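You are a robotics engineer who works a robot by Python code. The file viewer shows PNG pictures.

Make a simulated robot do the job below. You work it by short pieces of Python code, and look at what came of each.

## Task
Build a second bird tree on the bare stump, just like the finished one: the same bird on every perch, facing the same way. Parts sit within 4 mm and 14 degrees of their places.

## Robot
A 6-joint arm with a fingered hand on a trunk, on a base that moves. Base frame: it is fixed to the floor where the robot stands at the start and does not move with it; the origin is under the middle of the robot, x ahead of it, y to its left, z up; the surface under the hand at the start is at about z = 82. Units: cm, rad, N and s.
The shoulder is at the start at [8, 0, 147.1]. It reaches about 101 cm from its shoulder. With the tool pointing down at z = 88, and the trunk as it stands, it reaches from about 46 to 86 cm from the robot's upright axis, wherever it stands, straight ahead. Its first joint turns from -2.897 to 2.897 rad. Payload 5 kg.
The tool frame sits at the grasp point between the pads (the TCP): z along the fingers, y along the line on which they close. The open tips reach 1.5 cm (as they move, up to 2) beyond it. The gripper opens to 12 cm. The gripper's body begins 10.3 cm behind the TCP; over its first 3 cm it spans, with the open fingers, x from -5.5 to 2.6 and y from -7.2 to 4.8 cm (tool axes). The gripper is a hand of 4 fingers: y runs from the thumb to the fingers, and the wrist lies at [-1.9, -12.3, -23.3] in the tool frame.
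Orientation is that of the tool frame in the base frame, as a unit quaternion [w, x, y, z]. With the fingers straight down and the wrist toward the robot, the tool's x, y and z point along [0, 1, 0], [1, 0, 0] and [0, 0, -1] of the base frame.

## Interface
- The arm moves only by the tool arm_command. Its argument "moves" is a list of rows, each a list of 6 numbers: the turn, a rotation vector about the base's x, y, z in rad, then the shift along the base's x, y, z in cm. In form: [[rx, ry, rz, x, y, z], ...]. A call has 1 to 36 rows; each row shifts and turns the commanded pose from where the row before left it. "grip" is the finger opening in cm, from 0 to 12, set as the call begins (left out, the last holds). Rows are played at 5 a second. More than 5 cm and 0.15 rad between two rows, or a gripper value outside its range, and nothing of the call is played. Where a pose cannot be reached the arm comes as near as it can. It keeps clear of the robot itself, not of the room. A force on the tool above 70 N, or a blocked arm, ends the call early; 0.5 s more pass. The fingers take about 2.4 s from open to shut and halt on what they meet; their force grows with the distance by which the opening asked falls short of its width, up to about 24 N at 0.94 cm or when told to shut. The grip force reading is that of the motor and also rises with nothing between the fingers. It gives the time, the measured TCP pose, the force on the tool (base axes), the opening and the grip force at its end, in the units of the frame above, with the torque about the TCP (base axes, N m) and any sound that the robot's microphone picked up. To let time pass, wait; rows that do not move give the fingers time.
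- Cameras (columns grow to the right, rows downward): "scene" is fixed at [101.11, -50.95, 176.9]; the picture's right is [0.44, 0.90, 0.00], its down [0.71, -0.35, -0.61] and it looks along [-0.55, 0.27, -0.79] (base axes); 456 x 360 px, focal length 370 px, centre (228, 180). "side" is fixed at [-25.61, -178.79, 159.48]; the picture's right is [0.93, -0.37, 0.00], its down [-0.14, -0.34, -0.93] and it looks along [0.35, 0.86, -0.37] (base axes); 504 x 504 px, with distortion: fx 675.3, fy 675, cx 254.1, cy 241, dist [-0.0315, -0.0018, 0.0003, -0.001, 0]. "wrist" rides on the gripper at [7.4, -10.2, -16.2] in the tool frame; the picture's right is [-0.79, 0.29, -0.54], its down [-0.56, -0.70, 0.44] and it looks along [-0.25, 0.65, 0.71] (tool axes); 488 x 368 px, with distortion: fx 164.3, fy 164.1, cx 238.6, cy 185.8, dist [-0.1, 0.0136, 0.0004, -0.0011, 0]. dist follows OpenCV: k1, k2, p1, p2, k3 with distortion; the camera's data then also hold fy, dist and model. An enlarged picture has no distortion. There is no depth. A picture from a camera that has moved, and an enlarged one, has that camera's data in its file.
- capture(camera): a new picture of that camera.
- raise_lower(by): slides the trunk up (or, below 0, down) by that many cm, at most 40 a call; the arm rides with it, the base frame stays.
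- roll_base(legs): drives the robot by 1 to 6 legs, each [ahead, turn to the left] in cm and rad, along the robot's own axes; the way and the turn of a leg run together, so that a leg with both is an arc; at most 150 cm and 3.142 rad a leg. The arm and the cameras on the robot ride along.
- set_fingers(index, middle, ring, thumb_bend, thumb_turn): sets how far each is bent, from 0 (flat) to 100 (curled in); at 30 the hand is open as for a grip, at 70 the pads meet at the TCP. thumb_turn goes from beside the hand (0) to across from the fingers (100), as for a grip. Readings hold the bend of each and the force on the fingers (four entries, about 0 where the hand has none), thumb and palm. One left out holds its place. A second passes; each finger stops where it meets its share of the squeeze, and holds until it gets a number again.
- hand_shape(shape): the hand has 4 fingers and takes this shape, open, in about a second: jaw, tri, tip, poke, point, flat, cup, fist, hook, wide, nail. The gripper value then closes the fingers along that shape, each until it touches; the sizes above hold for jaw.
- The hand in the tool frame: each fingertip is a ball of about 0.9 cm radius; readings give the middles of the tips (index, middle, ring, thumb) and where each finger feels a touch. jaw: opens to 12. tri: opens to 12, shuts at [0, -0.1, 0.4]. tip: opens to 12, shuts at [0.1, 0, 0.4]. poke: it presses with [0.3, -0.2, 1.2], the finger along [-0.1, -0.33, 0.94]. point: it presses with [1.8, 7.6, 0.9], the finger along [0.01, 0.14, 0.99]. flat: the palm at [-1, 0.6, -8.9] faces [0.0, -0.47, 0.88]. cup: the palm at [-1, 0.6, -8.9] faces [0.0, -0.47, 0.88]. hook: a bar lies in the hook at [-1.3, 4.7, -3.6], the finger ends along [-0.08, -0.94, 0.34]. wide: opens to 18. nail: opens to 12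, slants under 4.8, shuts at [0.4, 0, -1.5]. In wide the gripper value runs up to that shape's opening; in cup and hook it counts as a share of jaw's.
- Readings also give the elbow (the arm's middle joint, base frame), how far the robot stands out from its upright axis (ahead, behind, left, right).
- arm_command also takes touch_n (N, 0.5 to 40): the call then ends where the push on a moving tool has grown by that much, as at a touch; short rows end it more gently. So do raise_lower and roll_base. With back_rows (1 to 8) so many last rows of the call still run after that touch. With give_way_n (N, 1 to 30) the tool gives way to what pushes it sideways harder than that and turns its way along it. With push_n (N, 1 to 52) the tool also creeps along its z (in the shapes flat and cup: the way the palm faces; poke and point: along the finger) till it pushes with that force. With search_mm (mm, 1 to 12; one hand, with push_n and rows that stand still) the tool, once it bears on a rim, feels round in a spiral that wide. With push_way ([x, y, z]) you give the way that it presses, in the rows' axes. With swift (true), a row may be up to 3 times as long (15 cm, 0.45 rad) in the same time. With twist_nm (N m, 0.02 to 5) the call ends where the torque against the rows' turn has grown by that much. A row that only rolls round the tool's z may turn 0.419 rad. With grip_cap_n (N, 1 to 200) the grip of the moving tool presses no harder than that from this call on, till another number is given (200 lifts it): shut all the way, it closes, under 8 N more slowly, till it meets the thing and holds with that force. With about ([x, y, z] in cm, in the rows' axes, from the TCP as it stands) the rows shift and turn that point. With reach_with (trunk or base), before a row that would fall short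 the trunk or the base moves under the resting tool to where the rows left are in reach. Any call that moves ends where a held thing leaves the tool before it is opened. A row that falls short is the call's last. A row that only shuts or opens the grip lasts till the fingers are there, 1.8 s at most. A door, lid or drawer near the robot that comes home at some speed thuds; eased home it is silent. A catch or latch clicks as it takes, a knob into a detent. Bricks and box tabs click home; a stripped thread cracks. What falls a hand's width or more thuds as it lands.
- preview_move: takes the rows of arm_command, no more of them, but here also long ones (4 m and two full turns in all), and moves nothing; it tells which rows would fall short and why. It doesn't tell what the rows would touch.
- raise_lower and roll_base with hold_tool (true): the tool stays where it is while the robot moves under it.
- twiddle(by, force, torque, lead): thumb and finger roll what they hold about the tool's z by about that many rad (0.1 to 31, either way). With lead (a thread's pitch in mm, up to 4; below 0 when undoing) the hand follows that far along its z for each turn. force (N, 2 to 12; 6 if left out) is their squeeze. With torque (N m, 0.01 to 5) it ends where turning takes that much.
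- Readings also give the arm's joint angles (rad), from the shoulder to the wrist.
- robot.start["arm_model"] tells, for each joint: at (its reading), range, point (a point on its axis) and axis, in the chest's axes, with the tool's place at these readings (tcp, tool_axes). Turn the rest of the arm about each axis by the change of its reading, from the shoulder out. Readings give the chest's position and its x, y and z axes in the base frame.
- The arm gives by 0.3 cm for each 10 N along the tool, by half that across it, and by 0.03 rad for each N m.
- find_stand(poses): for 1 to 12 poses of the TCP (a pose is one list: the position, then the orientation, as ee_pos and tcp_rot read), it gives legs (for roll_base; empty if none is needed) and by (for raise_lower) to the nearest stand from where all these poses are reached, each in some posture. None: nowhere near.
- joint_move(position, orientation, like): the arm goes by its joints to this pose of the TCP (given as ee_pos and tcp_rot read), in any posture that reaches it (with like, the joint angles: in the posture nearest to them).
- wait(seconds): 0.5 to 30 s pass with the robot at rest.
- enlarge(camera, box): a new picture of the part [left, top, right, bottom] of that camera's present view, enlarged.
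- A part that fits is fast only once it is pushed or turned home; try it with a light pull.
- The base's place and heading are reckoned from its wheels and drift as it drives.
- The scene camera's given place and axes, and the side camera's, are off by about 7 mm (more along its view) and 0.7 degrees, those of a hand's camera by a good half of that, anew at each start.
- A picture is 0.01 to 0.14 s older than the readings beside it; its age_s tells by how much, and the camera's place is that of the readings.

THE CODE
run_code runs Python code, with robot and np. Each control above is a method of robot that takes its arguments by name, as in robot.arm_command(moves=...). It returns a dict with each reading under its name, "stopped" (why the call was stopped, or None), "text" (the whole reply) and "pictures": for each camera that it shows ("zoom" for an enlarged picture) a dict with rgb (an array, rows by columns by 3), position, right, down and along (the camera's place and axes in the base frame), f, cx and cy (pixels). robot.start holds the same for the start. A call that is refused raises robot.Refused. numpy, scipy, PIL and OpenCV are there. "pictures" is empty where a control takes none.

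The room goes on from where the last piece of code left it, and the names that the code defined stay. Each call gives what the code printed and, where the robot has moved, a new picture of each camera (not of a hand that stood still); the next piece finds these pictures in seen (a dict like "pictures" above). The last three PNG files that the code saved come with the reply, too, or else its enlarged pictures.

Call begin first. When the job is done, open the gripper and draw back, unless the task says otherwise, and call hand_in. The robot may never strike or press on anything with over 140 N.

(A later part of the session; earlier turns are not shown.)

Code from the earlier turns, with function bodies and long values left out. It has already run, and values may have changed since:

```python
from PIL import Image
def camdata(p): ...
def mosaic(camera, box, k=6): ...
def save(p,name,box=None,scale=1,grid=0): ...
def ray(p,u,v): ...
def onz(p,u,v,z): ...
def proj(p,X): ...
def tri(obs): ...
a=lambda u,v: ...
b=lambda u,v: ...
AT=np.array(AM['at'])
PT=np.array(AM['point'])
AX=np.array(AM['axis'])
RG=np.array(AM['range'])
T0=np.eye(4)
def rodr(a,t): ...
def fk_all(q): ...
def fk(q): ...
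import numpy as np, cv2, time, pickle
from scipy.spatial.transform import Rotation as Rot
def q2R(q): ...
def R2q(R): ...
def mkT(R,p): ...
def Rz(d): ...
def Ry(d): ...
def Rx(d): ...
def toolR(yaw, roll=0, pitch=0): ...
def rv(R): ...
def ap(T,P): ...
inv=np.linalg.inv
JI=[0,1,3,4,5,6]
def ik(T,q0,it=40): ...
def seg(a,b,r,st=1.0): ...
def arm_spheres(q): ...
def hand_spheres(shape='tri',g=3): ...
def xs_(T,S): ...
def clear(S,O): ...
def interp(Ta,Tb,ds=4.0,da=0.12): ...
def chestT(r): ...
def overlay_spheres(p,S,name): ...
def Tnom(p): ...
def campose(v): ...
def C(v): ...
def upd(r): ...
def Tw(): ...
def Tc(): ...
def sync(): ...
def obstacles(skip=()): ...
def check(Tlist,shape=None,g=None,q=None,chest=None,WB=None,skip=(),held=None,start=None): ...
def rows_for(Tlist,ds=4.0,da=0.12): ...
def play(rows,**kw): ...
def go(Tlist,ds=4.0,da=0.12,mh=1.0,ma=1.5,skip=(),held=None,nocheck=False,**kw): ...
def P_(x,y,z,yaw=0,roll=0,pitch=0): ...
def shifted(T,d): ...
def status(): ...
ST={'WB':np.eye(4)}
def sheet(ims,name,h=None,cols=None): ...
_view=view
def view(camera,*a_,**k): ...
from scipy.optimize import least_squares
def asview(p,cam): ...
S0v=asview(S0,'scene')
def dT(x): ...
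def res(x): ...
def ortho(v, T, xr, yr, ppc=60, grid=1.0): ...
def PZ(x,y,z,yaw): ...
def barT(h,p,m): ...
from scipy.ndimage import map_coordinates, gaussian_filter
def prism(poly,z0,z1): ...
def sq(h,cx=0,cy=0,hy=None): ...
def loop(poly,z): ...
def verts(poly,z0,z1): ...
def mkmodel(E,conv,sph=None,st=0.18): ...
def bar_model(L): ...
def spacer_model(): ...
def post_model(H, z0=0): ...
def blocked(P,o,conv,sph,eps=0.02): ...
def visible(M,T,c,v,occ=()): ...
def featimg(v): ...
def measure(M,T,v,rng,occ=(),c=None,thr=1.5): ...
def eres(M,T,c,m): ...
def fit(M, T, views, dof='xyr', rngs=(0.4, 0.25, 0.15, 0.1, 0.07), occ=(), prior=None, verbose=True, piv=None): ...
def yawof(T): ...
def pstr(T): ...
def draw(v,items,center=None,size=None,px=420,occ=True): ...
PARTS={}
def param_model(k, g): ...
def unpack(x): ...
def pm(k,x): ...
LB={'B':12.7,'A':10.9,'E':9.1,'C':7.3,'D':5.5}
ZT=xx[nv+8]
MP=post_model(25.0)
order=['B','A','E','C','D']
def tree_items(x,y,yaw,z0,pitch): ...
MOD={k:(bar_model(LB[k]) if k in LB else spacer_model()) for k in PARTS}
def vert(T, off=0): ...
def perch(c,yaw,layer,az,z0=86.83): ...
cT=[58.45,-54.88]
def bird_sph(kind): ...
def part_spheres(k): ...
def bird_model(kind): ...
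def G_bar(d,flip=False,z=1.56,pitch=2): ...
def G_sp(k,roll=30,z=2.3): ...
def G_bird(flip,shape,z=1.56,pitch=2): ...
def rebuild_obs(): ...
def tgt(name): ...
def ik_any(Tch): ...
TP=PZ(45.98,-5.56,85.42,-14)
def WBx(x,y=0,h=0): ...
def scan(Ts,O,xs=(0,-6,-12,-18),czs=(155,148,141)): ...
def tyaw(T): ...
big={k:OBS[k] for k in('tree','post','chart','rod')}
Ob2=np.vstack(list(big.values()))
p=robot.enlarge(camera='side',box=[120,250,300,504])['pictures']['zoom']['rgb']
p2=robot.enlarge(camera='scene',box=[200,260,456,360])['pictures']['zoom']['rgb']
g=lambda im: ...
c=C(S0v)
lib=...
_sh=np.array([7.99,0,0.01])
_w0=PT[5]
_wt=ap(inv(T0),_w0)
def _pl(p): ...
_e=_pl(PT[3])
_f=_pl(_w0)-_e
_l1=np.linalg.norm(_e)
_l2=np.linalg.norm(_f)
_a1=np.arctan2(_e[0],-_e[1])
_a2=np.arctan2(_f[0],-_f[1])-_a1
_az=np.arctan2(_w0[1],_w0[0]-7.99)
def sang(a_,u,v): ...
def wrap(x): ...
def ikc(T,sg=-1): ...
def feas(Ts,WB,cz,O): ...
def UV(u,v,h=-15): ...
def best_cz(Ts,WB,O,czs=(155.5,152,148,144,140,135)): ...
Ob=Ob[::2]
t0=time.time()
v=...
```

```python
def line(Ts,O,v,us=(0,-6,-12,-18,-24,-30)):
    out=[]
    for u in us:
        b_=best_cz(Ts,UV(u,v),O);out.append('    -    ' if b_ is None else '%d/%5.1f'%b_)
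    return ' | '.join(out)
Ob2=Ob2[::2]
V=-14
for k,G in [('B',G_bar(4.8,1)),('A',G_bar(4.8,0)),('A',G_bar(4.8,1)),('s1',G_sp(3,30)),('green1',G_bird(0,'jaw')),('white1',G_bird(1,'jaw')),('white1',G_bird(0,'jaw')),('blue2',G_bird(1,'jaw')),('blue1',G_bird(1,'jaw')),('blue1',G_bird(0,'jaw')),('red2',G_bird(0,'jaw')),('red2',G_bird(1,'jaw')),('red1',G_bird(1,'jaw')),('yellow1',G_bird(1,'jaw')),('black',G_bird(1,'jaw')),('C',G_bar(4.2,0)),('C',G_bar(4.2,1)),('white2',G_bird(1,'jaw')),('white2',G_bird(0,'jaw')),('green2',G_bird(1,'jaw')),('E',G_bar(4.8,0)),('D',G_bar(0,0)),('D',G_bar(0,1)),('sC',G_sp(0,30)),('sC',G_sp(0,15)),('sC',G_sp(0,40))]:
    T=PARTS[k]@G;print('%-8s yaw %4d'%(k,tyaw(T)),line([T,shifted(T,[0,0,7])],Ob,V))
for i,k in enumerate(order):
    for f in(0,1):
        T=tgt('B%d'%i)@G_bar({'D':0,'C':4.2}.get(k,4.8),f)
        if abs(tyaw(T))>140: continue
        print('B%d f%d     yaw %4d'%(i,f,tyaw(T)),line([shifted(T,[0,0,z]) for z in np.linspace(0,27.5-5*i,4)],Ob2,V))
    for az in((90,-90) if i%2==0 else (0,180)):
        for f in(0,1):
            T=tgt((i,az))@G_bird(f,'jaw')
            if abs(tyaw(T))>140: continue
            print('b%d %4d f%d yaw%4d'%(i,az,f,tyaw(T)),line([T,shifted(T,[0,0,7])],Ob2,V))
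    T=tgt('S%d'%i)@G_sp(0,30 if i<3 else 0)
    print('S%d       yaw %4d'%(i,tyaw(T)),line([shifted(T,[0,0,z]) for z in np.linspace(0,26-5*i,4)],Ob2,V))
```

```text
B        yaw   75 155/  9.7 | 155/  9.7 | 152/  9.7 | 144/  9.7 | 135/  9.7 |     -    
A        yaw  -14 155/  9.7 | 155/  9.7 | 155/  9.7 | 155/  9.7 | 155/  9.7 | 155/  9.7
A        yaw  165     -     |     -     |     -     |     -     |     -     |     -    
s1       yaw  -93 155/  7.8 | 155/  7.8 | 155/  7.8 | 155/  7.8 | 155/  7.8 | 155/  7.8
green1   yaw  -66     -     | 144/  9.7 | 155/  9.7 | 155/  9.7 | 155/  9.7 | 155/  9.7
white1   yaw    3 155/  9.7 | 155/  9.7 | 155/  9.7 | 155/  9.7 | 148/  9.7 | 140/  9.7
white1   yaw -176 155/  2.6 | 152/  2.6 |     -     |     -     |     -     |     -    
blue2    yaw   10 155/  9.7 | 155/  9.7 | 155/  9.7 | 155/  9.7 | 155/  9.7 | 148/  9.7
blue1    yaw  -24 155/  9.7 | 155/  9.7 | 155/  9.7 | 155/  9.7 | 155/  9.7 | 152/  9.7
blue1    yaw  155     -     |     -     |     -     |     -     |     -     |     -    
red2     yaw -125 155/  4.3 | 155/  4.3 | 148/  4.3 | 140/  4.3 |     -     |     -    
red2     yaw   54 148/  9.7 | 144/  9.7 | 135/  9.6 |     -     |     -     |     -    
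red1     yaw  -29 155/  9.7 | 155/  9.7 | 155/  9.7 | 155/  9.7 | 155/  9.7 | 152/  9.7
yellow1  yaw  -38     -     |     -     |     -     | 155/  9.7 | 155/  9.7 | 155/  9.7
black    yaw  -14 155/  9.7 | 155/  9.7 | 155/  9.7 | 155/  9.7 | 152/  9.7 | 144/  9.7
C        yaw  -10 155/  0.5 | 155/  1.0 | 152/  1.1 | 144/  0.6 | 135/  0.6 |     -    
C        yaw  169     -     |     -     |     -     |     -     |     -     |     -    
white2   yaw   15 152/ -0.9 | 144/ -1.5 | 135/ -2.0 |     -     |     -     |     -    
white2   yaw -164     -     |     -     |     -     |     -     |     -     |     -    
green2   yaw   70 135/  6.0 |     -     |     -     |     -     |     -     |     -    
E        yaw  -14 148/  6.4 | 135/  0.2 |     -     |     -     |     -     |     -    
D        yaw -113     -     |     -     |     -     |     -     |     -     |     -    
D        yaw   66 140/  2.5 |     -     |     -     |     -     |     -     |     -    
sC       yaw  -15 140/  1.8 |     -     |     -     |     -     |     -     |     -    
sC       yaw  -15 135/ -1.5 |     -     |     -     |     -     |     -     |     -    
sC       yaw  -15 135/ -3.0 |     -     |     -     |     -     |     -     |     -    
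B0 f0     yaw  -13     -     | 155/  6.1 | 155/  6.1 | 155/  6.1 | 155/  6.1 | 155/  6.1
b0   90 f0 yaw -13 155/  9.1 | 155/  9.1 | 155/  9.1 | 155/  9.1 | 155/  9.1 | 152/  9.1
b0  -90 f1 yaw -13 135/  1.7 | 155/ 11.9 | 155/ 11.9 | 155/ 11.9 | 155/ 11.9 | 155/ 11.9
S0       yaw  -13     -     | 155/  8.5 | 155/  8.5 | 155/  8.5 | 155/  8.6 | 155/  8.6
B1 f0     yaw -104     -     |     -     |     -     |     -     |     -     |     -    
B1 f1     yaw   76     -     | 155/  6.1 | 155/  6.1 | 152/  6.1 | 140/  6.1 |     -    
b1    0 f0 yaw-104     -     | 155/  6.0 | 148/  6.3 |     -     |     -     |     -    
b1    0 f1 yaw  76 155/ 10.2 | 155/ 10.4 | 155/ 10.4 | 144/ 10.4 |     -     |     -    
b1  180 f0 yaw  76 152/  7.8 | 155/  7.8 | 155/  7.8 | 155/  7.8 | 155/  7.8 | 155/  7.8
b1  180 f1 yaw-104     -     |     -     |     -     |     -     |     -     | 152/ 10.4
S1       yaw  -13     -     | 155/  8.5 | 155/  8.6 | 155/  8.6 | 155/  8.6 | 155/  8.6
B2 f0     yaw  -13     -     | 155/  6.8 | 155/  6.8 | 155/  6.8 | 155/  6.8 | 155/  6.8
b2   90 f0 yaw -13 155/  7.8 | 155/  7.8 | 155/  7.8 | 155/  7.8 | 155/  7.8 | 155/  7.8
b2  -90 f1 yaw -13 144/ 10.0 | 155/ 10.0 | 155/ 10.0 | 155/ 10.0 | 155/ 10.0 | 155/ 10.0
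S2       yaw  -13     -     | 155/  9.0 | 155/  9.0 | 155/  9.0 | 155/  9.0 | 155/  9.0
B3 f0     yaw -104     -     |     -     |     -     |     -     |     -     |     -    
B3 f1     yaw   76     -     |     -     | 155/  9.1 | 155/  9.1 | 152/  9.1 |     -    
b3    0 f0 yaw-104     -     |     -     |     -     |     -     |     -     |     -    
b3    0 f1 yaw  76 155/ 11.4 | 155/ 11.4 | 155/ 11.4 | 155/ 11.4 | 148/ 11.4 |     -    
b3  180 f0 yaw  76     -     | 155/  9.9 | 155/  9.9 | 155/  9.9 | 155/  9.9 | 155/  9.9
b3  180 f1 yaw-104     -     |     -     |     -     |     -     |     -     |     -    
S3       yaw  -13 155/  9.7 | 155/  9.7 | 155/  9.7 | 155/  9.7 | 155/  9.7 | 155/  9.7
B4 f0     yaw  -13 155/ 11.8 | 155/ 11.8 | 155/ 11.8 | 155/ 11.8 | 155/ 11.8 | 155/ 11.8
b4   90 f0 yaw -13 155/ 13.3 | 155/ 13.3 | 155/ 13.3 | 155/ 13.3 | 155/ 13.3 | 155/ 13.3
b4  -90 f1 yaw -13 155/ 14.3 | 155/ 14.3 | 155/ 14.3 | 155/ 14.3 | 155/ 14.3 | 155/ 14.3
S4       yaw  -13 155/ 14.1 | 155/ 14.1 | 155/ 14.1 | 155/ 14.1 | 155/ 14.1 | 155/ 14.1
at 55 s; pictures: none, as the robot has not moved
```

```python
lib=r'''
from scipy.spatial import cKDTree
from functools import lru_cache
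_hs=hand_spheres
HSC={}
def hand_sph(shape,g):
    k=(shape,round(g,1))
    if k not in HSC: HSC[k]=_hs(shape,k[1])
    return HSC[k]
class Field:
    def __init__(s,O):
        sm=O[:,3]<=2.05;s.S=O[sm];s.B=O[~sm];s.t=cKDTree(s.S[:,:3])
    def d(s,S):
        dd,ii=s.t.query(S[:,:3],k=6);m=((dd-s.S[ii,3]).min(1)-S[:,3]).min()
        return min(m,clear(S,s.B)) if len(s.B) else m
def held_sph():
    return xs_(inv(ST['G']),part_spheres(ST['held']))[::2] if ST.get('held') else np.zeros((0,4))
def skipset(skip=()): return tuple(skip)+((ST['held'],) if ST.get('held') else ())
def qclear(q,WC,F,HS):
    A0=arm_spheres(q);A=xs_(WC,A0);T=WC@fk(q);H=xs_(T,HS)
    slf=(np.linalg.norm(A0[5:,:2]-[-6,0],axis=1)-A0[5:,3]-7).min()
    hs=min(clear(xs_(inv(WC),H[::6]),A0[:14]),np.linalg.norm(ap(inv(WC),H[:,:3])[:,:2]-[-6,0],axis=1).min()-14)
    return min(F.d(A),(A[:,2]-A[:,3]).min()-ZT-3),min(F.d(H),(H[:,2]-H[:,3]).min()-ZT),min(slf+3,hs),T
def plan(Tg,ma=2.0,mh=2.0,g=None,skip=(),seed=0,tmax=60,WC=None,q0=None,verbose=True):
    WC=ST['WB']@ST['chest'] if WC is None else WC;F=Field(obstacles(skipset(skip)))
    HS=np.vstack([hand_sph(ST['r']['shape'],max(g or 0,ST['r']['opening']))[::2],held_sph()])
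    q0=ikc(inv(WC)@Tc()) if q0 is None else q0;q1=ikc(inv(WC)@Tg)
    if q1 is None or np.minimum(q1-RG[:,0],RG[:,1]-q1)[JI].min()<0.03: raise RuntimeError('goal unreachable %s'%q1)
    c0=qclear(q0,WC,F,HS);c1=qclear(q1,WC,F,HS)
    if verbose: print('  plan ends: arm %.1f %.1f hand %.1f %.1f self %.1f %.1f'%(c0[0],c1[0],c0[1],c1[1],c0[2],c1[2]))
    if c1[0]<0.6 or c1[1]<0.5 or c1[2]<-0.5: raise RuntimeError('goal too close')
    Wt=np.array([60,60,0,45,20,25,15.])
    def ok(q):
        if q[5]>-0.2 or q[3]<0.36: return False
        a_,h_,s_,T=qclear(q,WC,F,HS);d0=np.linalg.norm((q-q0)*Wt)*0.15;d1=np.linalg.norm((q-q1)*Wt)*0.15
        return a_>min(ma,c0[0]-0.1+d0,c1[0]-0.1+d1) and h_>min(mh,c0[1]-0.1+d0,c1[1]-0.1+d1) and s_>min(0,c0[2]-.1,c1[2]-.1) and T[2,2]<-0.45
    def edge(a_,b_):
        n=int(np.linalg.norm((b_-a_)*Wt)/1.5)+1;ts=np.arange(1,n+1)/n
        return all(ok(a_+(b_-a_)*t) for t in np.r_[ts[::-1][::4],ts])
    rg=np.random.default_rng(seed);t0=time.time();path=None
    if edge(q0,q1): path=[q0,q1]
    else:
        tr=[[(q0,-1)],[(q1,-1)]];s_=0;lo=np.maximum(np.minimum(q0,q1)-0.6,RG[:,0]+0.05);hi=np.minimum(np.maximum(q0,q1)+0.6,RG[:,1]-0.05);lo[2]=hi[2]=0
        def grow(t,qr,mx):
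            i=int(np.argmin([np.linalg.norm((n[0]-qr)*Wt) for n in t]));got=None
            for _ in range(mx):
                q=t[i][0];d=np.linalg.norm((qr-q)*Wt);qn=qr if d<8 else q+(qr-q)*8/d
                if not edge(q,qn): return got,False
                t.append((qn,i));i=got=len(t)-1
                if d<8: return got,True
            return got,False
        while time.time()-t0<tmax and path is None:
            i,_=grow(tr[s_],rg.uniform(lo,hi),3)
            if i is not None:
                j,done=grow(tr[1-s_],tr[s_][i][0],30)
                if done:
                    def back(t,i):
                        o=[]
                        while i>=0:o.append(t[i][0]);i=t[i][1]
                        return o
                    A_,B_=back(tr[s_],i),back(tr[1-s_],j);path=(A_[::-1]+B_[1:]) if s_==0 else (B_[::-1]+A_[1:])
            s_=1-s_
        if path is None: raise RuntimeError('no path')
        for _ in range(40):
            if len(path)<3:break
            i,j=sorted(rg.choice(len(path),2,replace=False))
            if j-i>1 and edge(path[i],path[j]): path=path[:i+1]+path[j:]
    Ts=[];mn=[99,99]
    for a_,b_ in zip(path,path[1:]):
        n=int(np.linalg.norm((b_-a_)*Wt)/3.0)+1
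        for t in np.arange(1,n+1)/n:
            c=qclear(a_+(b_-a_)*t,WC,F,HS);Ts.append(c[3]);mn=np.minimum(mn,c[:2])
        Ts.append(Ts[-1])
    Ts[-1]=Ts[-2]=Tg
    if verbose: print('  path nodes',len(path),'rows',len(Ts),'min clear',mn)
    return Ts
def travel(Tg,grip=None,**k):
    Ts=plan(Tg,g=grip,**k);kw={} if grip is None else {'grip':grip}
    r=play(rows_for(Ts,4.5,0.14),**kw)
    if r['stopped'] or np.linalg.norm(Tw()[:3,3]-Tg[:3,3])>0.6: status();raise RuntimeError('travel ended off')
    return r
def line_ok(Tg,skip=(),g=None,withheld=True):
    WC=ST['WB']@ST['chest'];F=Field(obstacles(skipset(skip)));HS=hand_sph(ST['r']['shape'],g or ST['r']['opening'])
    if withheld: HS=np.vstack([HS,held_sph()])
    m=np.array([99,99,99,9.])
    for T in interp(Tc(),Tg,1.0,0.05):
        q=ikc(inv(WC)@T)
        if q is None: raise RuntimeError('out of reach')
        A0=arm_spheres(q);c=qclear(q,WC,F,HS);m=np.minimum(m,[c[0],F.d(xs_(T,HS)),c[2],np.minimum(q-RG[:,0],RG[:,1]-q)[JI].min()])
    return m
def lin(Tg,ds=2.0,da=0.08,mh=0.0,ma=0.5,skip=(),withheld=True,**kw):
    m=line_ok(Tg,skip,kw.get('grip'),withheld)
    if m[0]<ma or m[1]<mh or m[3]<0.015 or m[2]<-1.2: raise RuntimeError('line check %s'%m)
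    return play(rows_for([Tg],ds,da),**kw)
def basepose(): x,y,h=ST['r']['robot x, y, heading'];return ST['WB']@PZ(x,y,0,np.degrees(h))
def uvh(): 
    B=basepose();return np.r_[(Rz(15)@B[:3,3])[:2],yawof(B)]
def body_clear(M):
    F=Field(obstacles(skipset()));HS=np.vstack([hand_sph(ST['r']['shape'],ST['r']['opening']),held_sph()])
    return min(qclear(ST['q'],M@ST['WB']@ST['chest'],F,HS)[:2])
def drive(legs,mc=2.0):
    B0=basepose();B=B0.copy();m=99
    for d,t in legs:
        n=int(max(abs(d)/2,abs(t)/0.03))+1
        for _ in range(n):
            B=B@PZ(0,0,0,np.degrees(t/n/2))@PZ(d/n,0,0,np.degrees(t/n/2));m=min(m,body_clear(B@inv(B0)))
    if m<mc: raise RuntimeError('drive clearance %.1f'%m)
    r=upd(robot.roll_base(legs=[[float(d),float(t)] for d,t in legs]));sync();print('  drove: clear %.1f'%m,'stopped',r['stopped'],'uvh',uvh());return r
def trunk(cz,mc=1.5):
    d=cz-ST['chest'][2,3]
    if abs(d)<0.4: return
    m=min(body_clear(PZ(0,0,z,0)) for z in np.linspace(0,d,int(abs(d)/1.5)+2)[1:])
    if m<mc: raise RuntimeError('trunk clearance %.1f'%m)
    r=upd(robot.raise_lower(by=float(d)));sync();return r
_view0=_view
def view(camera,*a_,**k):
    v=_view0(camera,*a_,**k);v['Tm']=ST['Tm'].copy()
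    H=hand_sph(ST['r']['shape'],ST['r']['opening'])
    if camera=='wrist': v['hand']=xs_(Tw(),H[(H[:,2]>-12.5)]*[1,1,1,1.08])
    else: v['hand']=np.vstack([xs_(Tw(),H*[1,1,1,1.08]),xs_(ST['WB']@ST['chest'],arm_spheres(ST['q']))])
    return v
'''
open('lib7.py','w').write(lib); exec(lib)
ST['held']=None
r=travel(P_(45,-32,121,-25));status()
r=drive([[-25,0],[0,np.radians(-47)],[14.2,0],[0,np.radians(32)]]);print(r['text'])
```

```text
plan ends: arm 25.0 20.9 hand 10.6 16.9 self 7.7 9.3
  path nodes 2 rows 13 min clear [20.91  8.83]
t 58.0 p [ 44.9  -31.99 121.35] cmd [ 45. -32. 121.] F [0.3, 0.0, 0.4] open 3.01 gf 0.0 ff [0.0, 0.0, 0.0, 0.0, 0.0, 0.0] q [ 0.85  0.33  0.    2.26  0.26 -1.97 -0.24] chestz 155.0
  drove: clear 18.2 stopped None uvh [-12.06 -13.25 -13.98]
t: 65.3
ee_pos: [20.79, -51.39, 121.32]
tcp_rot: [0.001, 0.903, 0.43, -0.001]
contact_force: [0.5, -0.1, -0.1]
torque: [-0.02, 0.02, -0.01]
opening: 3.01
grasp_force: 0.1
shape: tri
bend: [60.0, 60.0, 95.0, 60.0, 100.0]
finger forces: [0.0, 0.1, 0.0, 0.1, 0.0, 0.1]
fingertips: [[1.07, 2.36, 0.45], [-1.09, 2.39, 0.5], [-3.29, -0.85, -6.5], [0.01, -2.52, 0.44]]
joint angles: [0.852, 0.326, 0.0, 2.262, 0.264, -1.969, -0.236]
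elbow: [0.22, -26.38, 117.71]
trunk travel left (down, up): [-83.0, 1.0]
robot x, y, heading: [-15.08, -9.68, -0.244]
stands out: [51.3, 29.6, 33.8, 38.8]
chest position: [-15.14, -9.5, 155.05]
chest axes: [[0.9704, -0.2413, 0.0002], [0.2413, 0.9704, 0.0003], [-0.0003, -0.0002, 1.0]]
at 65 s; pictures: scene, wrist, side
```

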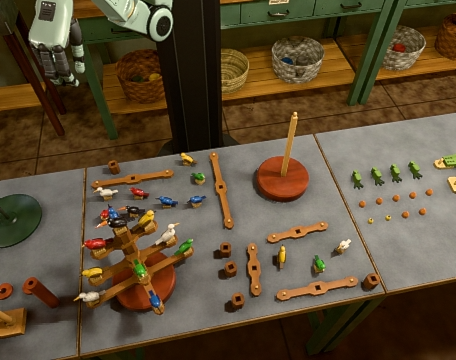

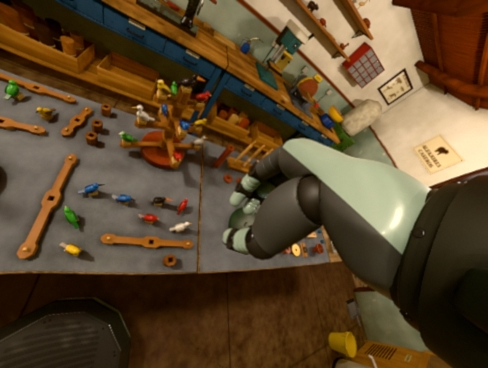

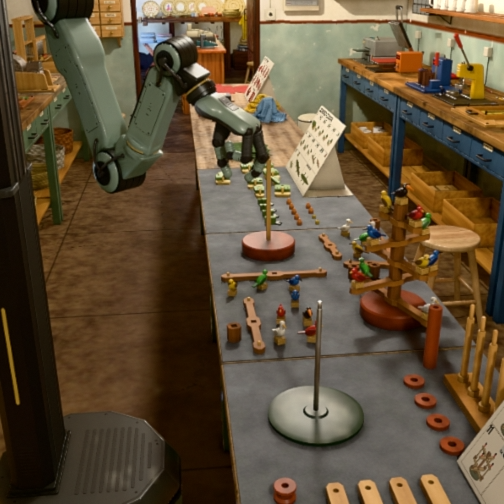

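```python
lib=r'''
def statics(skip=()):
    it=[(MOD[k],PARTS[k]) for k in PARTS if k not in skipset(skip)]
    return it+[(MP,TP)]+TREE1
def inview(v,items,maxd=75):
    c=C(v);h,w=v['rgb'].shape[:2];out=[]
    for M,T in items:
        P=ap(T,M['P'][::7]);z=(P-c['position'])@c['along'];uv=proj(c,P)
        if ((z>2)&(z<(maxd if v['cam']=='wrist' else 999))&(uv[:,0]>0)&(uv[:,0]<w)&(uv[:,1]>0)&(uv[:,1]<h)).sum()>3: out.append((M,T))
    return out
def gradimg(v,sig):
    F=gaussian_filter(featimg(v),(sig,sig,0));gy,gx=np.gradient(F,axis=(0,1));ok=(cv2.dilate(v['bad'],np.ones((9,9),np.uint8))==0)[...,None];return gx*ok,gy*ok
def escore(G,c,P,D):
    uv=proj(c,P);t=proj(c,P+0.05*D)-uv;t/=np.linalg.norm(t,axis=1)[:,None]+1e-9;h,w=G[0].shape[:2]
    u=np.clip(uv[:,0].round().astype(int),0,w-1);vv=np.clip(uv[:,1].round().astype(int),0,h-1)
    gx,gy=G[0][vv,u],G[1][vv,u];n=np.linalg.norm(-t[:,1:]*gx+t[:,:1]*gy,axis=1);a_=np.linalg.norm(t[:,:1]*gx+t[:,1:]*gy,axis=1)
    return (np.sqrt(n)-np.sqrt(a_)).mean()
def register(v,wide=0,skip=(),extra=(),verbose=True,items=None):
    items=inview(v,statics(skip) if items is None else items);allit=items+list(extra);c=C(v);o=c['position']
    def Dm(e):
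        R=Rot.from_rotvec(e[3:]).as_matrix();return mkT(R,o-R@o+e[:3])
    WB0=v['WB'].copy();e=np.zeros(6)
    if wide:
        P=[];D=[]
        for M,T in items:
            vis=visible(M,T,c,v);P.append(ap(T,M['P'][vis]));D.append(M['D'][vis]@T[:3,:3].T)
        P=np.vstack(P);D=np.vstack(D);k=max(1,len(P)//700);P=P[::k];D=D[::k];G=gradimg(v,2.0);best=(-9,)
        for yw in (np.radians([-1.5,-.75,0,.75,1.5]) if wide>1 else [0]):
            for dx in np.arange(-wide,wide+.01,0.15):
                for dy in np.arange(-wide,wide+.01,0.15):
                    ee=np.array([dx,dy,0,0,0,yw]);Di=inv(Dm(ee));sc=escore(G,c,ap(Di,P),D)
                    if sc>best[0]:best=(sc,ee)
        e=best[1]
    sg=np.array([2,2,.08,.003,.003,.03]) if wide else np.array([.15,.15,.1,.003,.003,.003])
    near=[[it for it in allit if it[1] is not T and np.linalg.norm(it[1][:2,3]-T[:2,3])<22] for M,T in items]
    for rng in (0.3,0.18,0.1,0.07):
        v['WB']=Dm(e)@WB0;c=C(v);ms=[measure(M,T,v,rng,oc,c) for (M,T),oc in zip(items,near)]
        def f(x):
            v['WB']=Dm(x)@WB0;c=C(v);r_=np.concatenate([eres(M,T,c,m)*m['w'] for (M,T),m in zip(items,ms) if m is not None])/max(rng/4,0.025)
            return np.r_[np.sign(r_)*np.sqrt(np.log1p(r_**2))/3,x/sg]
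        e=least_squares(f,e,x_scale=[1,1,1,.03,.03,.03]).x
    v['WB']=Dm(e)@WB0;c=C(v)
    good=sum((np.abs(eres(M,T,c,m))<0.04).sum() for (M,T),m in zip(items,ms) if m is not None);tot=sum(m['nvis'] for m in ms if m is not None)
    v['Tt']=v['WB']@v['Tm']
    if verbose: print('  reg',e[:3],np.degrees(e[3:]),'%d/%d'%(good,tot),'tcp shift',v['Tt'][:3,3]-(WB0@v['Tm'])[:3,3])
    v['q_']=good/max(tot,1);return v
def adopt(v,useyaw=True):
    # make the planar drift correction agree with this view at the TCP
    y=yawof(v['WB']) if useyaw else yawof(ST['WB']);R=Rz(y);p=v['Tt'][:3,3]-R@v['Tm'][:3,3];p[2]=0;ST['WB']=mkT(R,p)
'''
open('lib8.py','w').write(lib); exec(lib)
TREE1=[]
for i,k in enumerate(order):
    TREE1+=[(MOD[k],PZ(*cT,85.42+5.03*i,5+90*((i+1)%2))),(MOD['s1'],PZ(*cT,86.84+5.03*i,5))]
def post_model(H,ch=0.2,ph=1.0):
    E=verts(sq(.6),0,H-ch)+loop(sq(.6),H-ch)+verts(sq(.35),H,H+ph-.12)+loop(sq(.35),H+ph-.12)+loop(sq(.23),H+ph)+loop(sq(.6),0)
    return mkmodel(E,[prism(sq(.6),0,H-ch),prism(sq(.35),H-ch,H+ph-.1)],st=0.2)
MP=post_model(25.05)
t0=time.time()
v=view('wrist',[34,-38,82],(42,42));print(time.time()-t0)
register(v,wide=2.0);print(time.time()-t0);adopt(v);print(ST['WB'],uvh())
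Image.fromarray(draw(v,inview(v,statics()),px=800,occ=False)).save('a.png')
```

```text
14.45462417602539
  reg [-0.62 -0.63 -0.  ] [-0.2  -0.02 -0.51] 950/1591 tcp shift [-0.72 -0.72  0.04]
20.98583674430847
[[ 1.    0.01  0.   -0.27]
 [-0.01  1.   -0.   -0.54]
 [-0.    0.    1.    0.  ]
 [ 0.    0.    0.    1.  ]] [-12.3  -13.73 -14.49]
at 65 s; pictures: a.png
```

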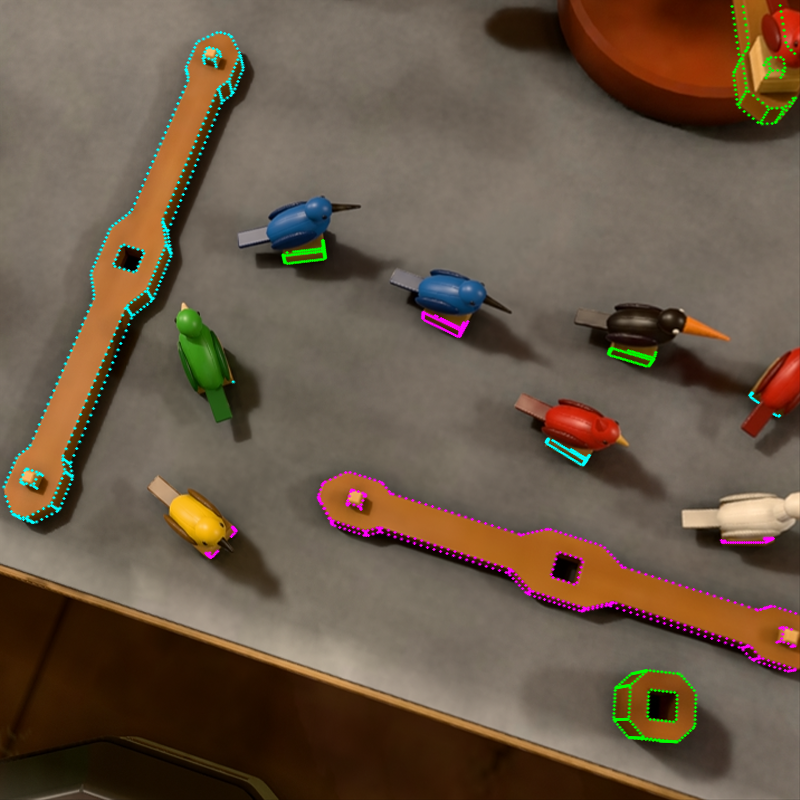

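```python
trunk(152)
Gb=G_bar(4.8,1);Tg=PARTS['B']@Gb
travel(shifted(Tg,[0,0,5]),grip=4.2);upd(robot.wait(seconds=0.5));status()
def look(target,size=22,wide=0,extra=(),skip=(),**k):
    v=view('wrist',target,size,**k);register(v,wide=wide,extra=extra,skip=skip);print('  true-cmd',v['Tt'][:3,3]-Tc()[:3,3],np.degrees(rv(v['Tt'][:3,:3]@Tc()[:3,:3].T)));return v
v=look(PARTS['B'][:3,3],24,wide=0.6);adopt(v,False)
p0=v['Tt'][:3,3].copy();m0=Tw()[:3,3].copy();c0_=Tc()[:3,3].copy()
for d in ([0.1,0,0],[0.1,0,0],[-0.1,0.1,0],[-0.1,0.1,0],[0,-0.2,-0.2]):
    play([[0,0,0]+d,[0]*6]);v=view('wrist',PARTS['B'][:3,3],14);register(v,verbose=False)
    print('cmd',Tc()[:3,3]-c0_,'meas',Tw()[:3,3]-m0,'vis',v['Tt'][:3,3]-p0,ST['r']['t'])
vs=view('scene',Tw()[:3,3]+[0,0,6],22);vd=view('side',Tw()[:3,3]+[0,0,6],22)
def drawhand(v,px=500):
    im=v['rgb'].copy();c=C(v)
    for s_ in xs_(Tw(),hand_sph(ST['r']['shape'],ST['r']['opening']))[::2]:
        z=(s_[:3]-c['position'])@c['along']
        if z>6: u=proj(c,s_[:3]);cv2.circle(im,(int(u[0]),int(u[1])),int(s_[3]*c['f']/z),(255,255,0),1)
    return im
sheet([draw(v,inview(v,statics()),px=520),drawhand(vs),drawhand(vd)],'a.png',520)
```

```text
plan ends: arm 24.3 11.4 hand 25.9 4.1 self 9.4 13.7
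  path nodes 2 rows 27 min clear [11.42  3.45]
t 72.6 p [ 44.93 -25.34  88.45] cmd [ 44.77 -25.36  88.36] F [-0.2, 1.1, 0.5] open 4.09 gf 0.1 ff [0.0, 0.1, 0.0, 0.0, 0.0, 0.0] q [ 0.23  0.54  0.    0.91  0.67 -1.61 -1.82] chestz 152.0
  reg [ 0.1  -0.13  0.02] [-0.01 -0.06 -0.28] 211/342 tcp shift [ 0.16 -0.18  0.03]
  true-cmd [ 0.32 -0.16  0.12] [ 0.04 -0.28 -0.4 ]
cmd [ 0.1 -0.   0. ] meas [ 0.02  0.07 -0.18] vis [ 0.06  0.07 -0.12] 73.1
cmd [ 0.2 -0.   0. ] meas [ 0.14 -0.02 -0.25] vis [ 0.12 -0.15 -0.23] 73.6
cmd [0.1 0.1 0. ] meas [ 0.03  0.08 -0.1 ] vis [-0.04  0.06 -0.01] 74.1
cmd [0.  0.2 0. ] meas [-0.03  0.18 -0.24] vis [ 0.03  0.17 -0.16] 74.8
cmd [ 0.   0.  -0.2] meas [ 0.06  0.02 -0.35] vis [ 0.12  0.07 -0.23] 75.6
at 76 s; pictures: scene, wrist, side, a.png
```

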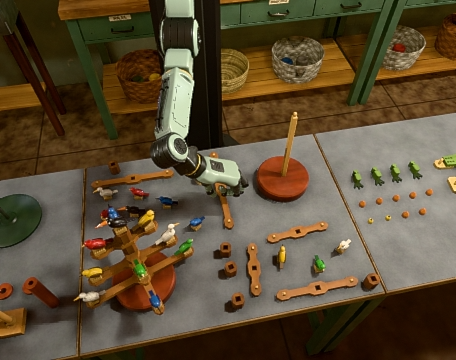

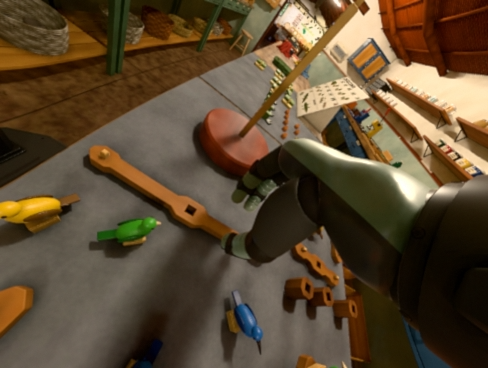

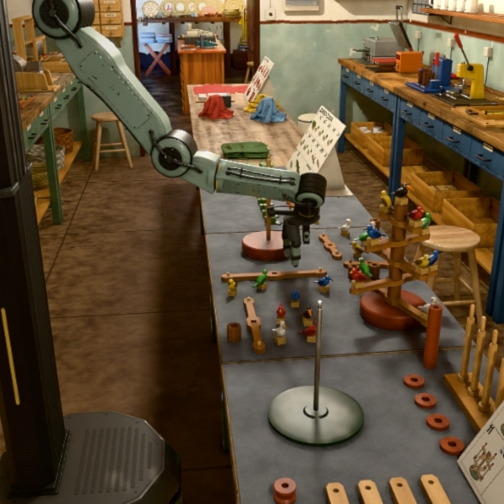

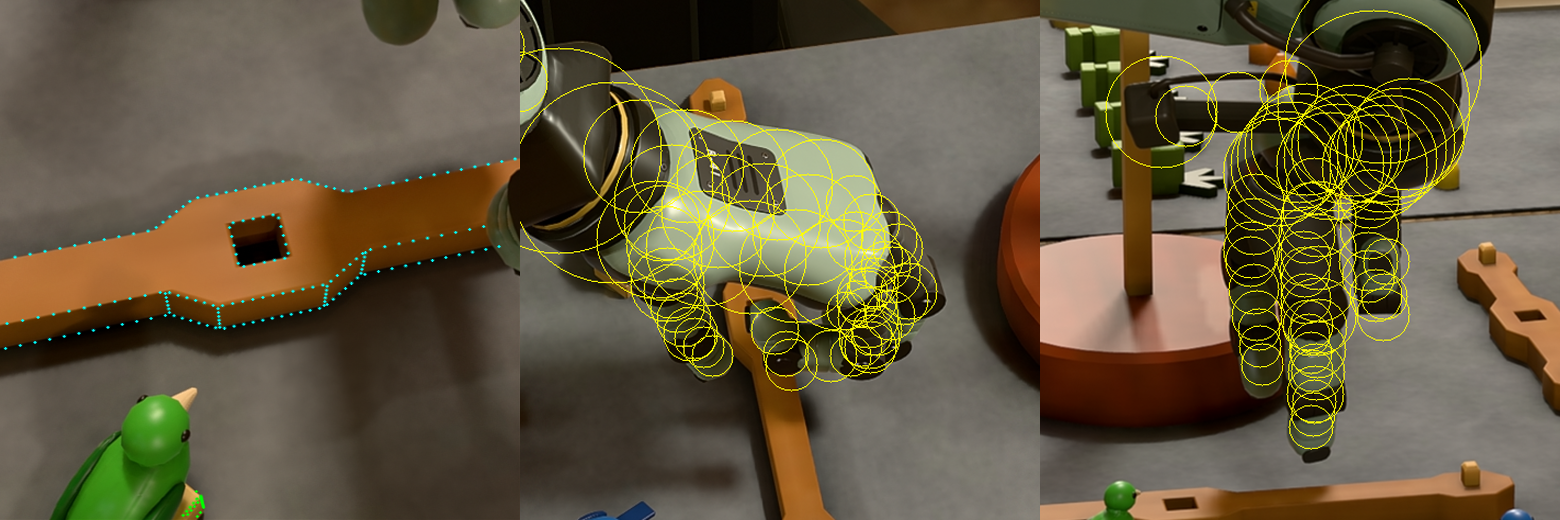

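```python
def delta(Tdes,Tcur):
    # commanded pose that should carry the true pose Tcur to Tdes
    T=Tc();return mkT(Tdes[:3,:3]@Tcur[:3,:3].T@T[:3,:3],T[:3,3]+Tdes[:3,3]-Tcur[:3,3])
def settle(Tdes,tol=0.11,n=3):
    for i in range(n):
        e=Tdes[:3,3]-Tw()[:3,3]
        if np.linalg.norm(e)<tol or np.linalg.norm(e)>0.8: break
        play([[0,0,0]+list(ST['WB'][:3,:3].T@e*0.8),[0]*6])
    return Tdes[:3,3]-Tw()[:3,3]
adopt(v,False)
lin(shifted(Tg,[0,0,0.6]),skip=('B',));print(settle(shifted(Tg,[0,0,0.6])));status()
for i in range(9):
    r=play([[0,0,0,0,0,-0.1],[0]*6,[0]*6]);print(i,Tw()[:3,3],Tc()[2,3].round(2),r['mean force'],r['finger forces'])
    if r['mean force'][2]>1.2 or max(r['finger forces'])>0.8: break
print(r['text'])
```

```text
[-0.16  0.11  0.15]
t 78.4 p [ 44.93 -25.47  83.81] cmd [ 44.67 -25.39  83.97] F [0.7, 0.5, 1.2] open 4.09 gf 0.1 ff [0.0, 0.0, 0.0, 0.0, 0.0, 0.0] q [ 0.23  0.59  0.    0.69  0.67 -1.47 -1.93] chestz 152.0
0 [ 44.91 -25.43  83.89] 83.87 [-0.02, -0.16, 0.22] [0.0, 0.1, 0.0, 0.1, 0.0, 0.0]
1 [ 44.77 -25.46  83.59] 83.77 [0.15, 0.1, -0.4] [0.0, 0.0, 0.0, 0.0, 0.1, 0.0]
2 [ 44.88 -25.46  83.59] 83.67 [-0.29, 0.17, 0.81] [0.0, 0.0, 0.0, 0.0, 1.6, 0.0]
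t: 80.8
ee_pos: [45.14, -24.4, 83.59]
tcp_rot: [0.004, 0.126, 0.992, 0.018]
contact_force: [0.6, 0.7, 1.4]
mean force: [-0.29, 0.17, 0.81]
torque: [-0.01, 0.03, -0.02]
opening: 4.15
grasp_force: 0.1
shape: tri
bend: [56.0, 56.0, 95.0, 56.0, 100.0]
finger forces: [0.0, 0.0, 0.0, 0.0, 1.6, 0.0]
fingertips: [[1.12, 2.99, 0.49], [-1.09, 2.97, 0.47], [-3.29, -0.85, -6.5], [0.06, -3.1, 0.32]]
touch: [-, -, -, [0.51, -3.48, 1.4]]
joint angles: [0.229, 0.595, 0.0, 0.668, 0.667, -1.464, -1.936]
elbow: [15.62, -23.24, 120.36]
joints allow a turn about the tool's z of: [3.665, -0.175]
trunk travel left (down, up): [-79.9, 4.1]
robot x, y, heading: [-15.08, -9.68, -0.244]
stands out: [68.8, 29.6, 33.8, 33.8]
chest position: [-15.13, -9.64, 152.03]
chest axes: [[0.9703, -0.2421, 0.0001], [0.2421, 0.9703, 0.0], [-0.0001, 0.0, 1.0]]
at 81 s; pictures: scene, wrist, side
```

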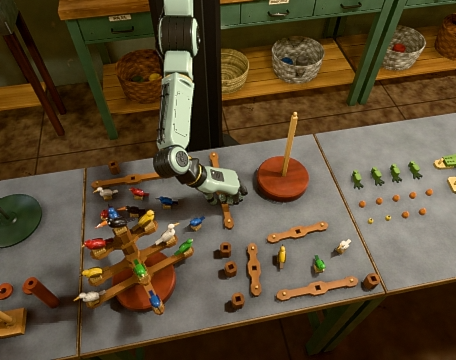

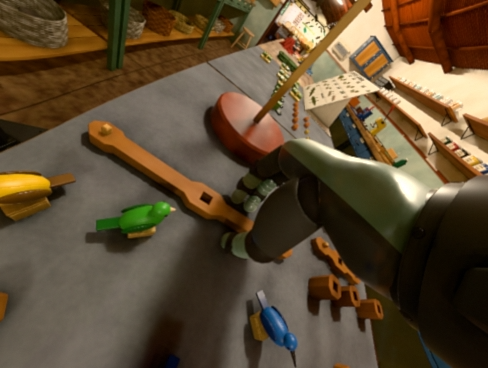

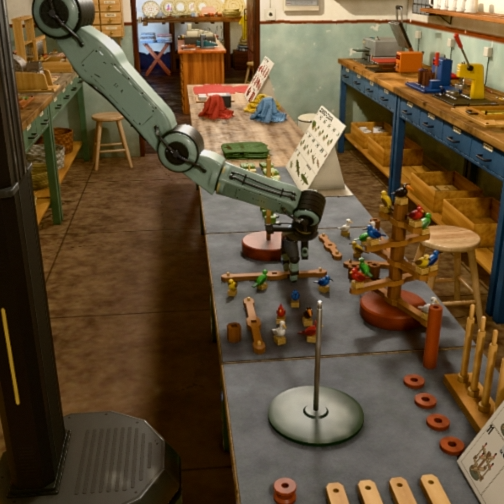

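```python
ZTCP=1.72  # TCP height over the model's foot (81.8) with the tips just clear of the table
Gb=G_bar(4.8,1,z=ZTCP,pitch=0);Tg=PARTS['B']@Gb
play(rows_for([delta(shifted(Tg,[0,0,0.05]),Tw())])+[[0]*6]);status()
r=play([[0]*6]*8,grip=0,grip_cap_n=10);print(r['text'])
v=view('wrist',PARTS['B'][:3,3],20)
r=play([[0,0,0,0,0,0.5]]*4+[[0]*6]*3);print(r['text'])
v2=view('wrist',PARTS['B'][:3,3]+[0,0,2],20);vd=view('side',Tw()[:3,3]+[-4,0,0],(32,10))
sheet([v,v2],'a.png',450);save(vd,'b.png',scale=2)
```

```text
t 81.3 p [ 44.58 -25.2   83.47] cmd [ 44.56 -25.29  83.65] F [0.4, -0.2, 0.4] open 4.22 gf 0.0 ff [0.1, 0.0, 0.0, 0.0, 0.2, 0.1] q [ 0.21  0.58  0.    0.72  0.63 -1.47 -1.9 ] chestz 152.0
t: 84.1
ee_pos: [44.88, -24.16, 83.51]
tcp_rot: [-0.001, 0.125, 0.992, 0.0]
contact_force: [-0.3, -0.1, -0.1]
mean force: [-0.31, -0.26, 0.78]
torque: [0.02, -0.01, -0.06]
opening: 1.22
grasp_force: 9.9
shape: tri
bend: [67.0, 67.0, 100.0, 65.0, 100.0]
finger forces: [4.2, 5.5, 0.0, 0.1, 10.8, 0.0]
fingertips: [[1.02, 1.34, 0.43], [-1.13, 1.36, 0.53], [-3.27, -0.6, -7.6], [0.03, -1.86, 0.43]]
touch: [[1.07, 0.72, 0.35], [-1.02, 0.78, 0.5], -, [0.04, -1.24, 0.42]]
joint angles: [0.213, 0.576, 0.0, 0.712, 0.634, -1.47, -1.901]
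elbow: [15.43, -22.78, 119.88]
joints allow a turn about the tool's z of: [3.665, -0.175]
trunk travel left (down, up): [-79.9, 4.1]
robot x, y, heading: [-15.08, -9.68, -0.244]
stands out: [68.7, 29.6, 33.8, 33.8]
chest position: [-15.12, -9.65, 152.03]
chest axes: [[0.9703, -0.2421, 0.0], [0.2421, 0.9703, 0.0001], [0.0, -0.0001, 1.0]]
t: 85.6
ee_pos: [45.04, -24.16, 85.58]
tcp_rot: [-0.001, 0.125, 0.992, 0.001]
contact_force: [-0.4, -0.5, 0.5]
mean force: [0.03, 0.44, -0.1]
torque: [-0.01, -0.02, -0.01]
opening: 1.22
grasp_force: 10.0
shape: tri
bend: [67.0, 67.0, 100.0, 65.0, 100.0]
finger forces: [4.2, 5.8, 0.0, 0.0, 9.9, 0.0]
fingertips: [[1.02, 1.34, 0.43], [-1.13, 1.36, 0.53], [-3.29, -0.64, -7.85], [0.03, -1.86, 0.43]]
touch: [[1.1, 0.7, 0.37], [-1.05, 0.72, 0.56], -, [0.0, -1.09, 0.45]]
joint angles: [0.213, 0.545, 0.0, 0.831, 0.632, -1.539, -1.85]
elbow: [14.54, -22.05, 119.29]
joints allow a turn about the tool's z of: [3.84, -0.349]
trunk travel left (down, up): [-79.9, 4.1]
robot x, y, heading: [-15.08, -9.68, -0.244]
stands out: [68.6, 29.6, 33.8, 33.8]
chest position: [-15.09, -9.66, 152.03]
chest axes: [[0.9703, -0.2421, -0.0002], [0.2421, 0.9703, 0.0], [0.0002, -0.0001, 1.0]]
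at 86 s; pictures: scene, wrist, side, a.png, b.png
```

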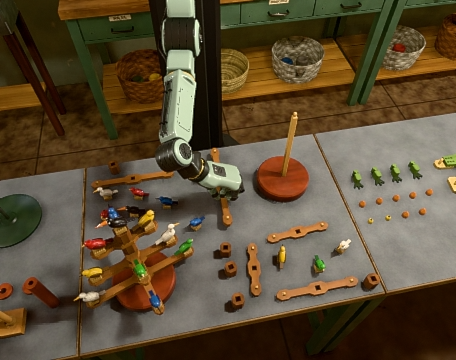

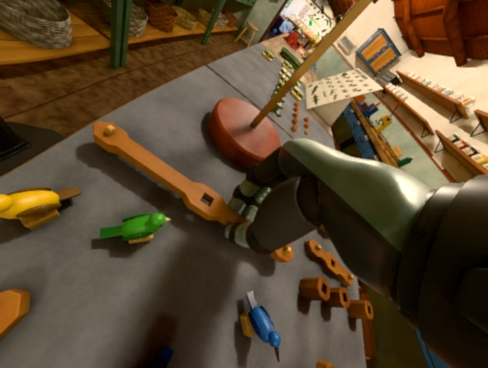

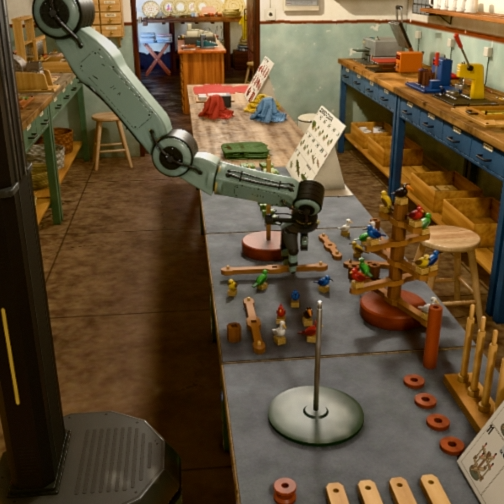

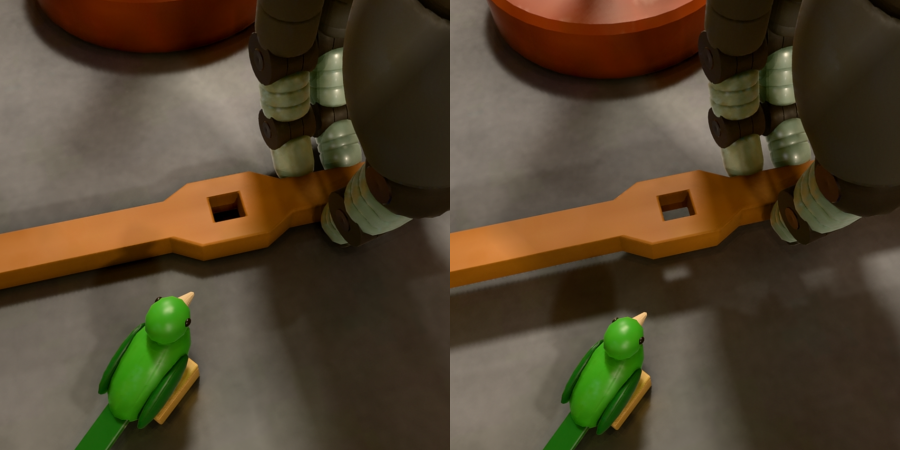

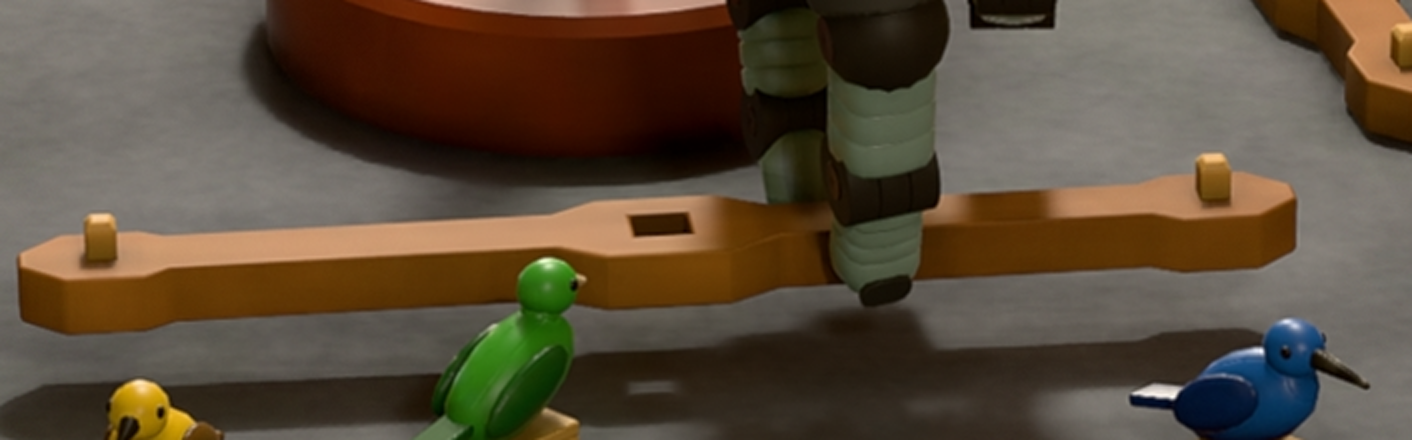

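```python
ST['held']='B'
register(v2)
Th=fit(MOD['B'],v2['Tt']@inv(Gb),[v2,vd],dof='xyzabr',prior=(0.5,0.1));ST['G']=inv(Th)@v2['Tt'];print(inv(ST['G'])[:3,3])
lin(shifted(Tc(),[0,0,5]),mh=-0.5)
goal=tgt('B0')@mkT(Rz(180),[0,0,0])
Tg=shifted(goal@ST['G'],[0,0,27.6]);print(tyaw(Tg),Tg[:3,3])
travel(Tg,mh=2.5);settle(Tg);status()
top=TP[:3,3]+[0,0,25.5]
vw=view('wrist',top,(30,30));vs=view('scene',top,(30,22));vd=view('side',top,(22,16))
sheet([vw,vs,vd],'a.png',520)
```

```text
reg [-0.  0.  0.] [-0. -0.  0.] 30/113 tcp shift [-0.  0.  0.]
  fit [40.24 -23.95 83.63] yaw -16.8 tilt(-0.3 0.7) moved [ 0.1   0.03 -0.24] [-0.79 -0.4  -1.89] ['wr 141/180', 'si 265/426']
[4.71 0.06 1.96]
-12.11099508959356 [ 44.91 -10.17 114.93]
  plan ends: arm 11.9 19.3 hand 4.6 1.3 self 13.2 10.2
  path nodes 3 rows 32 min clear [11.87  1.34]
t 95.2 p [ 44.82 -10.4  114.77] cmd [ 44.65 -10.2  114.89] F [-0.7, 0.2, -1.1] open 1.13 gf 9.5 ff [3.6, 6.7, 0.1, 0.0, 10.1, 0.0] q [-0.31  0.28  0.    2.17 -0.16 -1.81  0.18] chestz 152.0
at 95 s; pictures: scene, wrist, side, a.png
```

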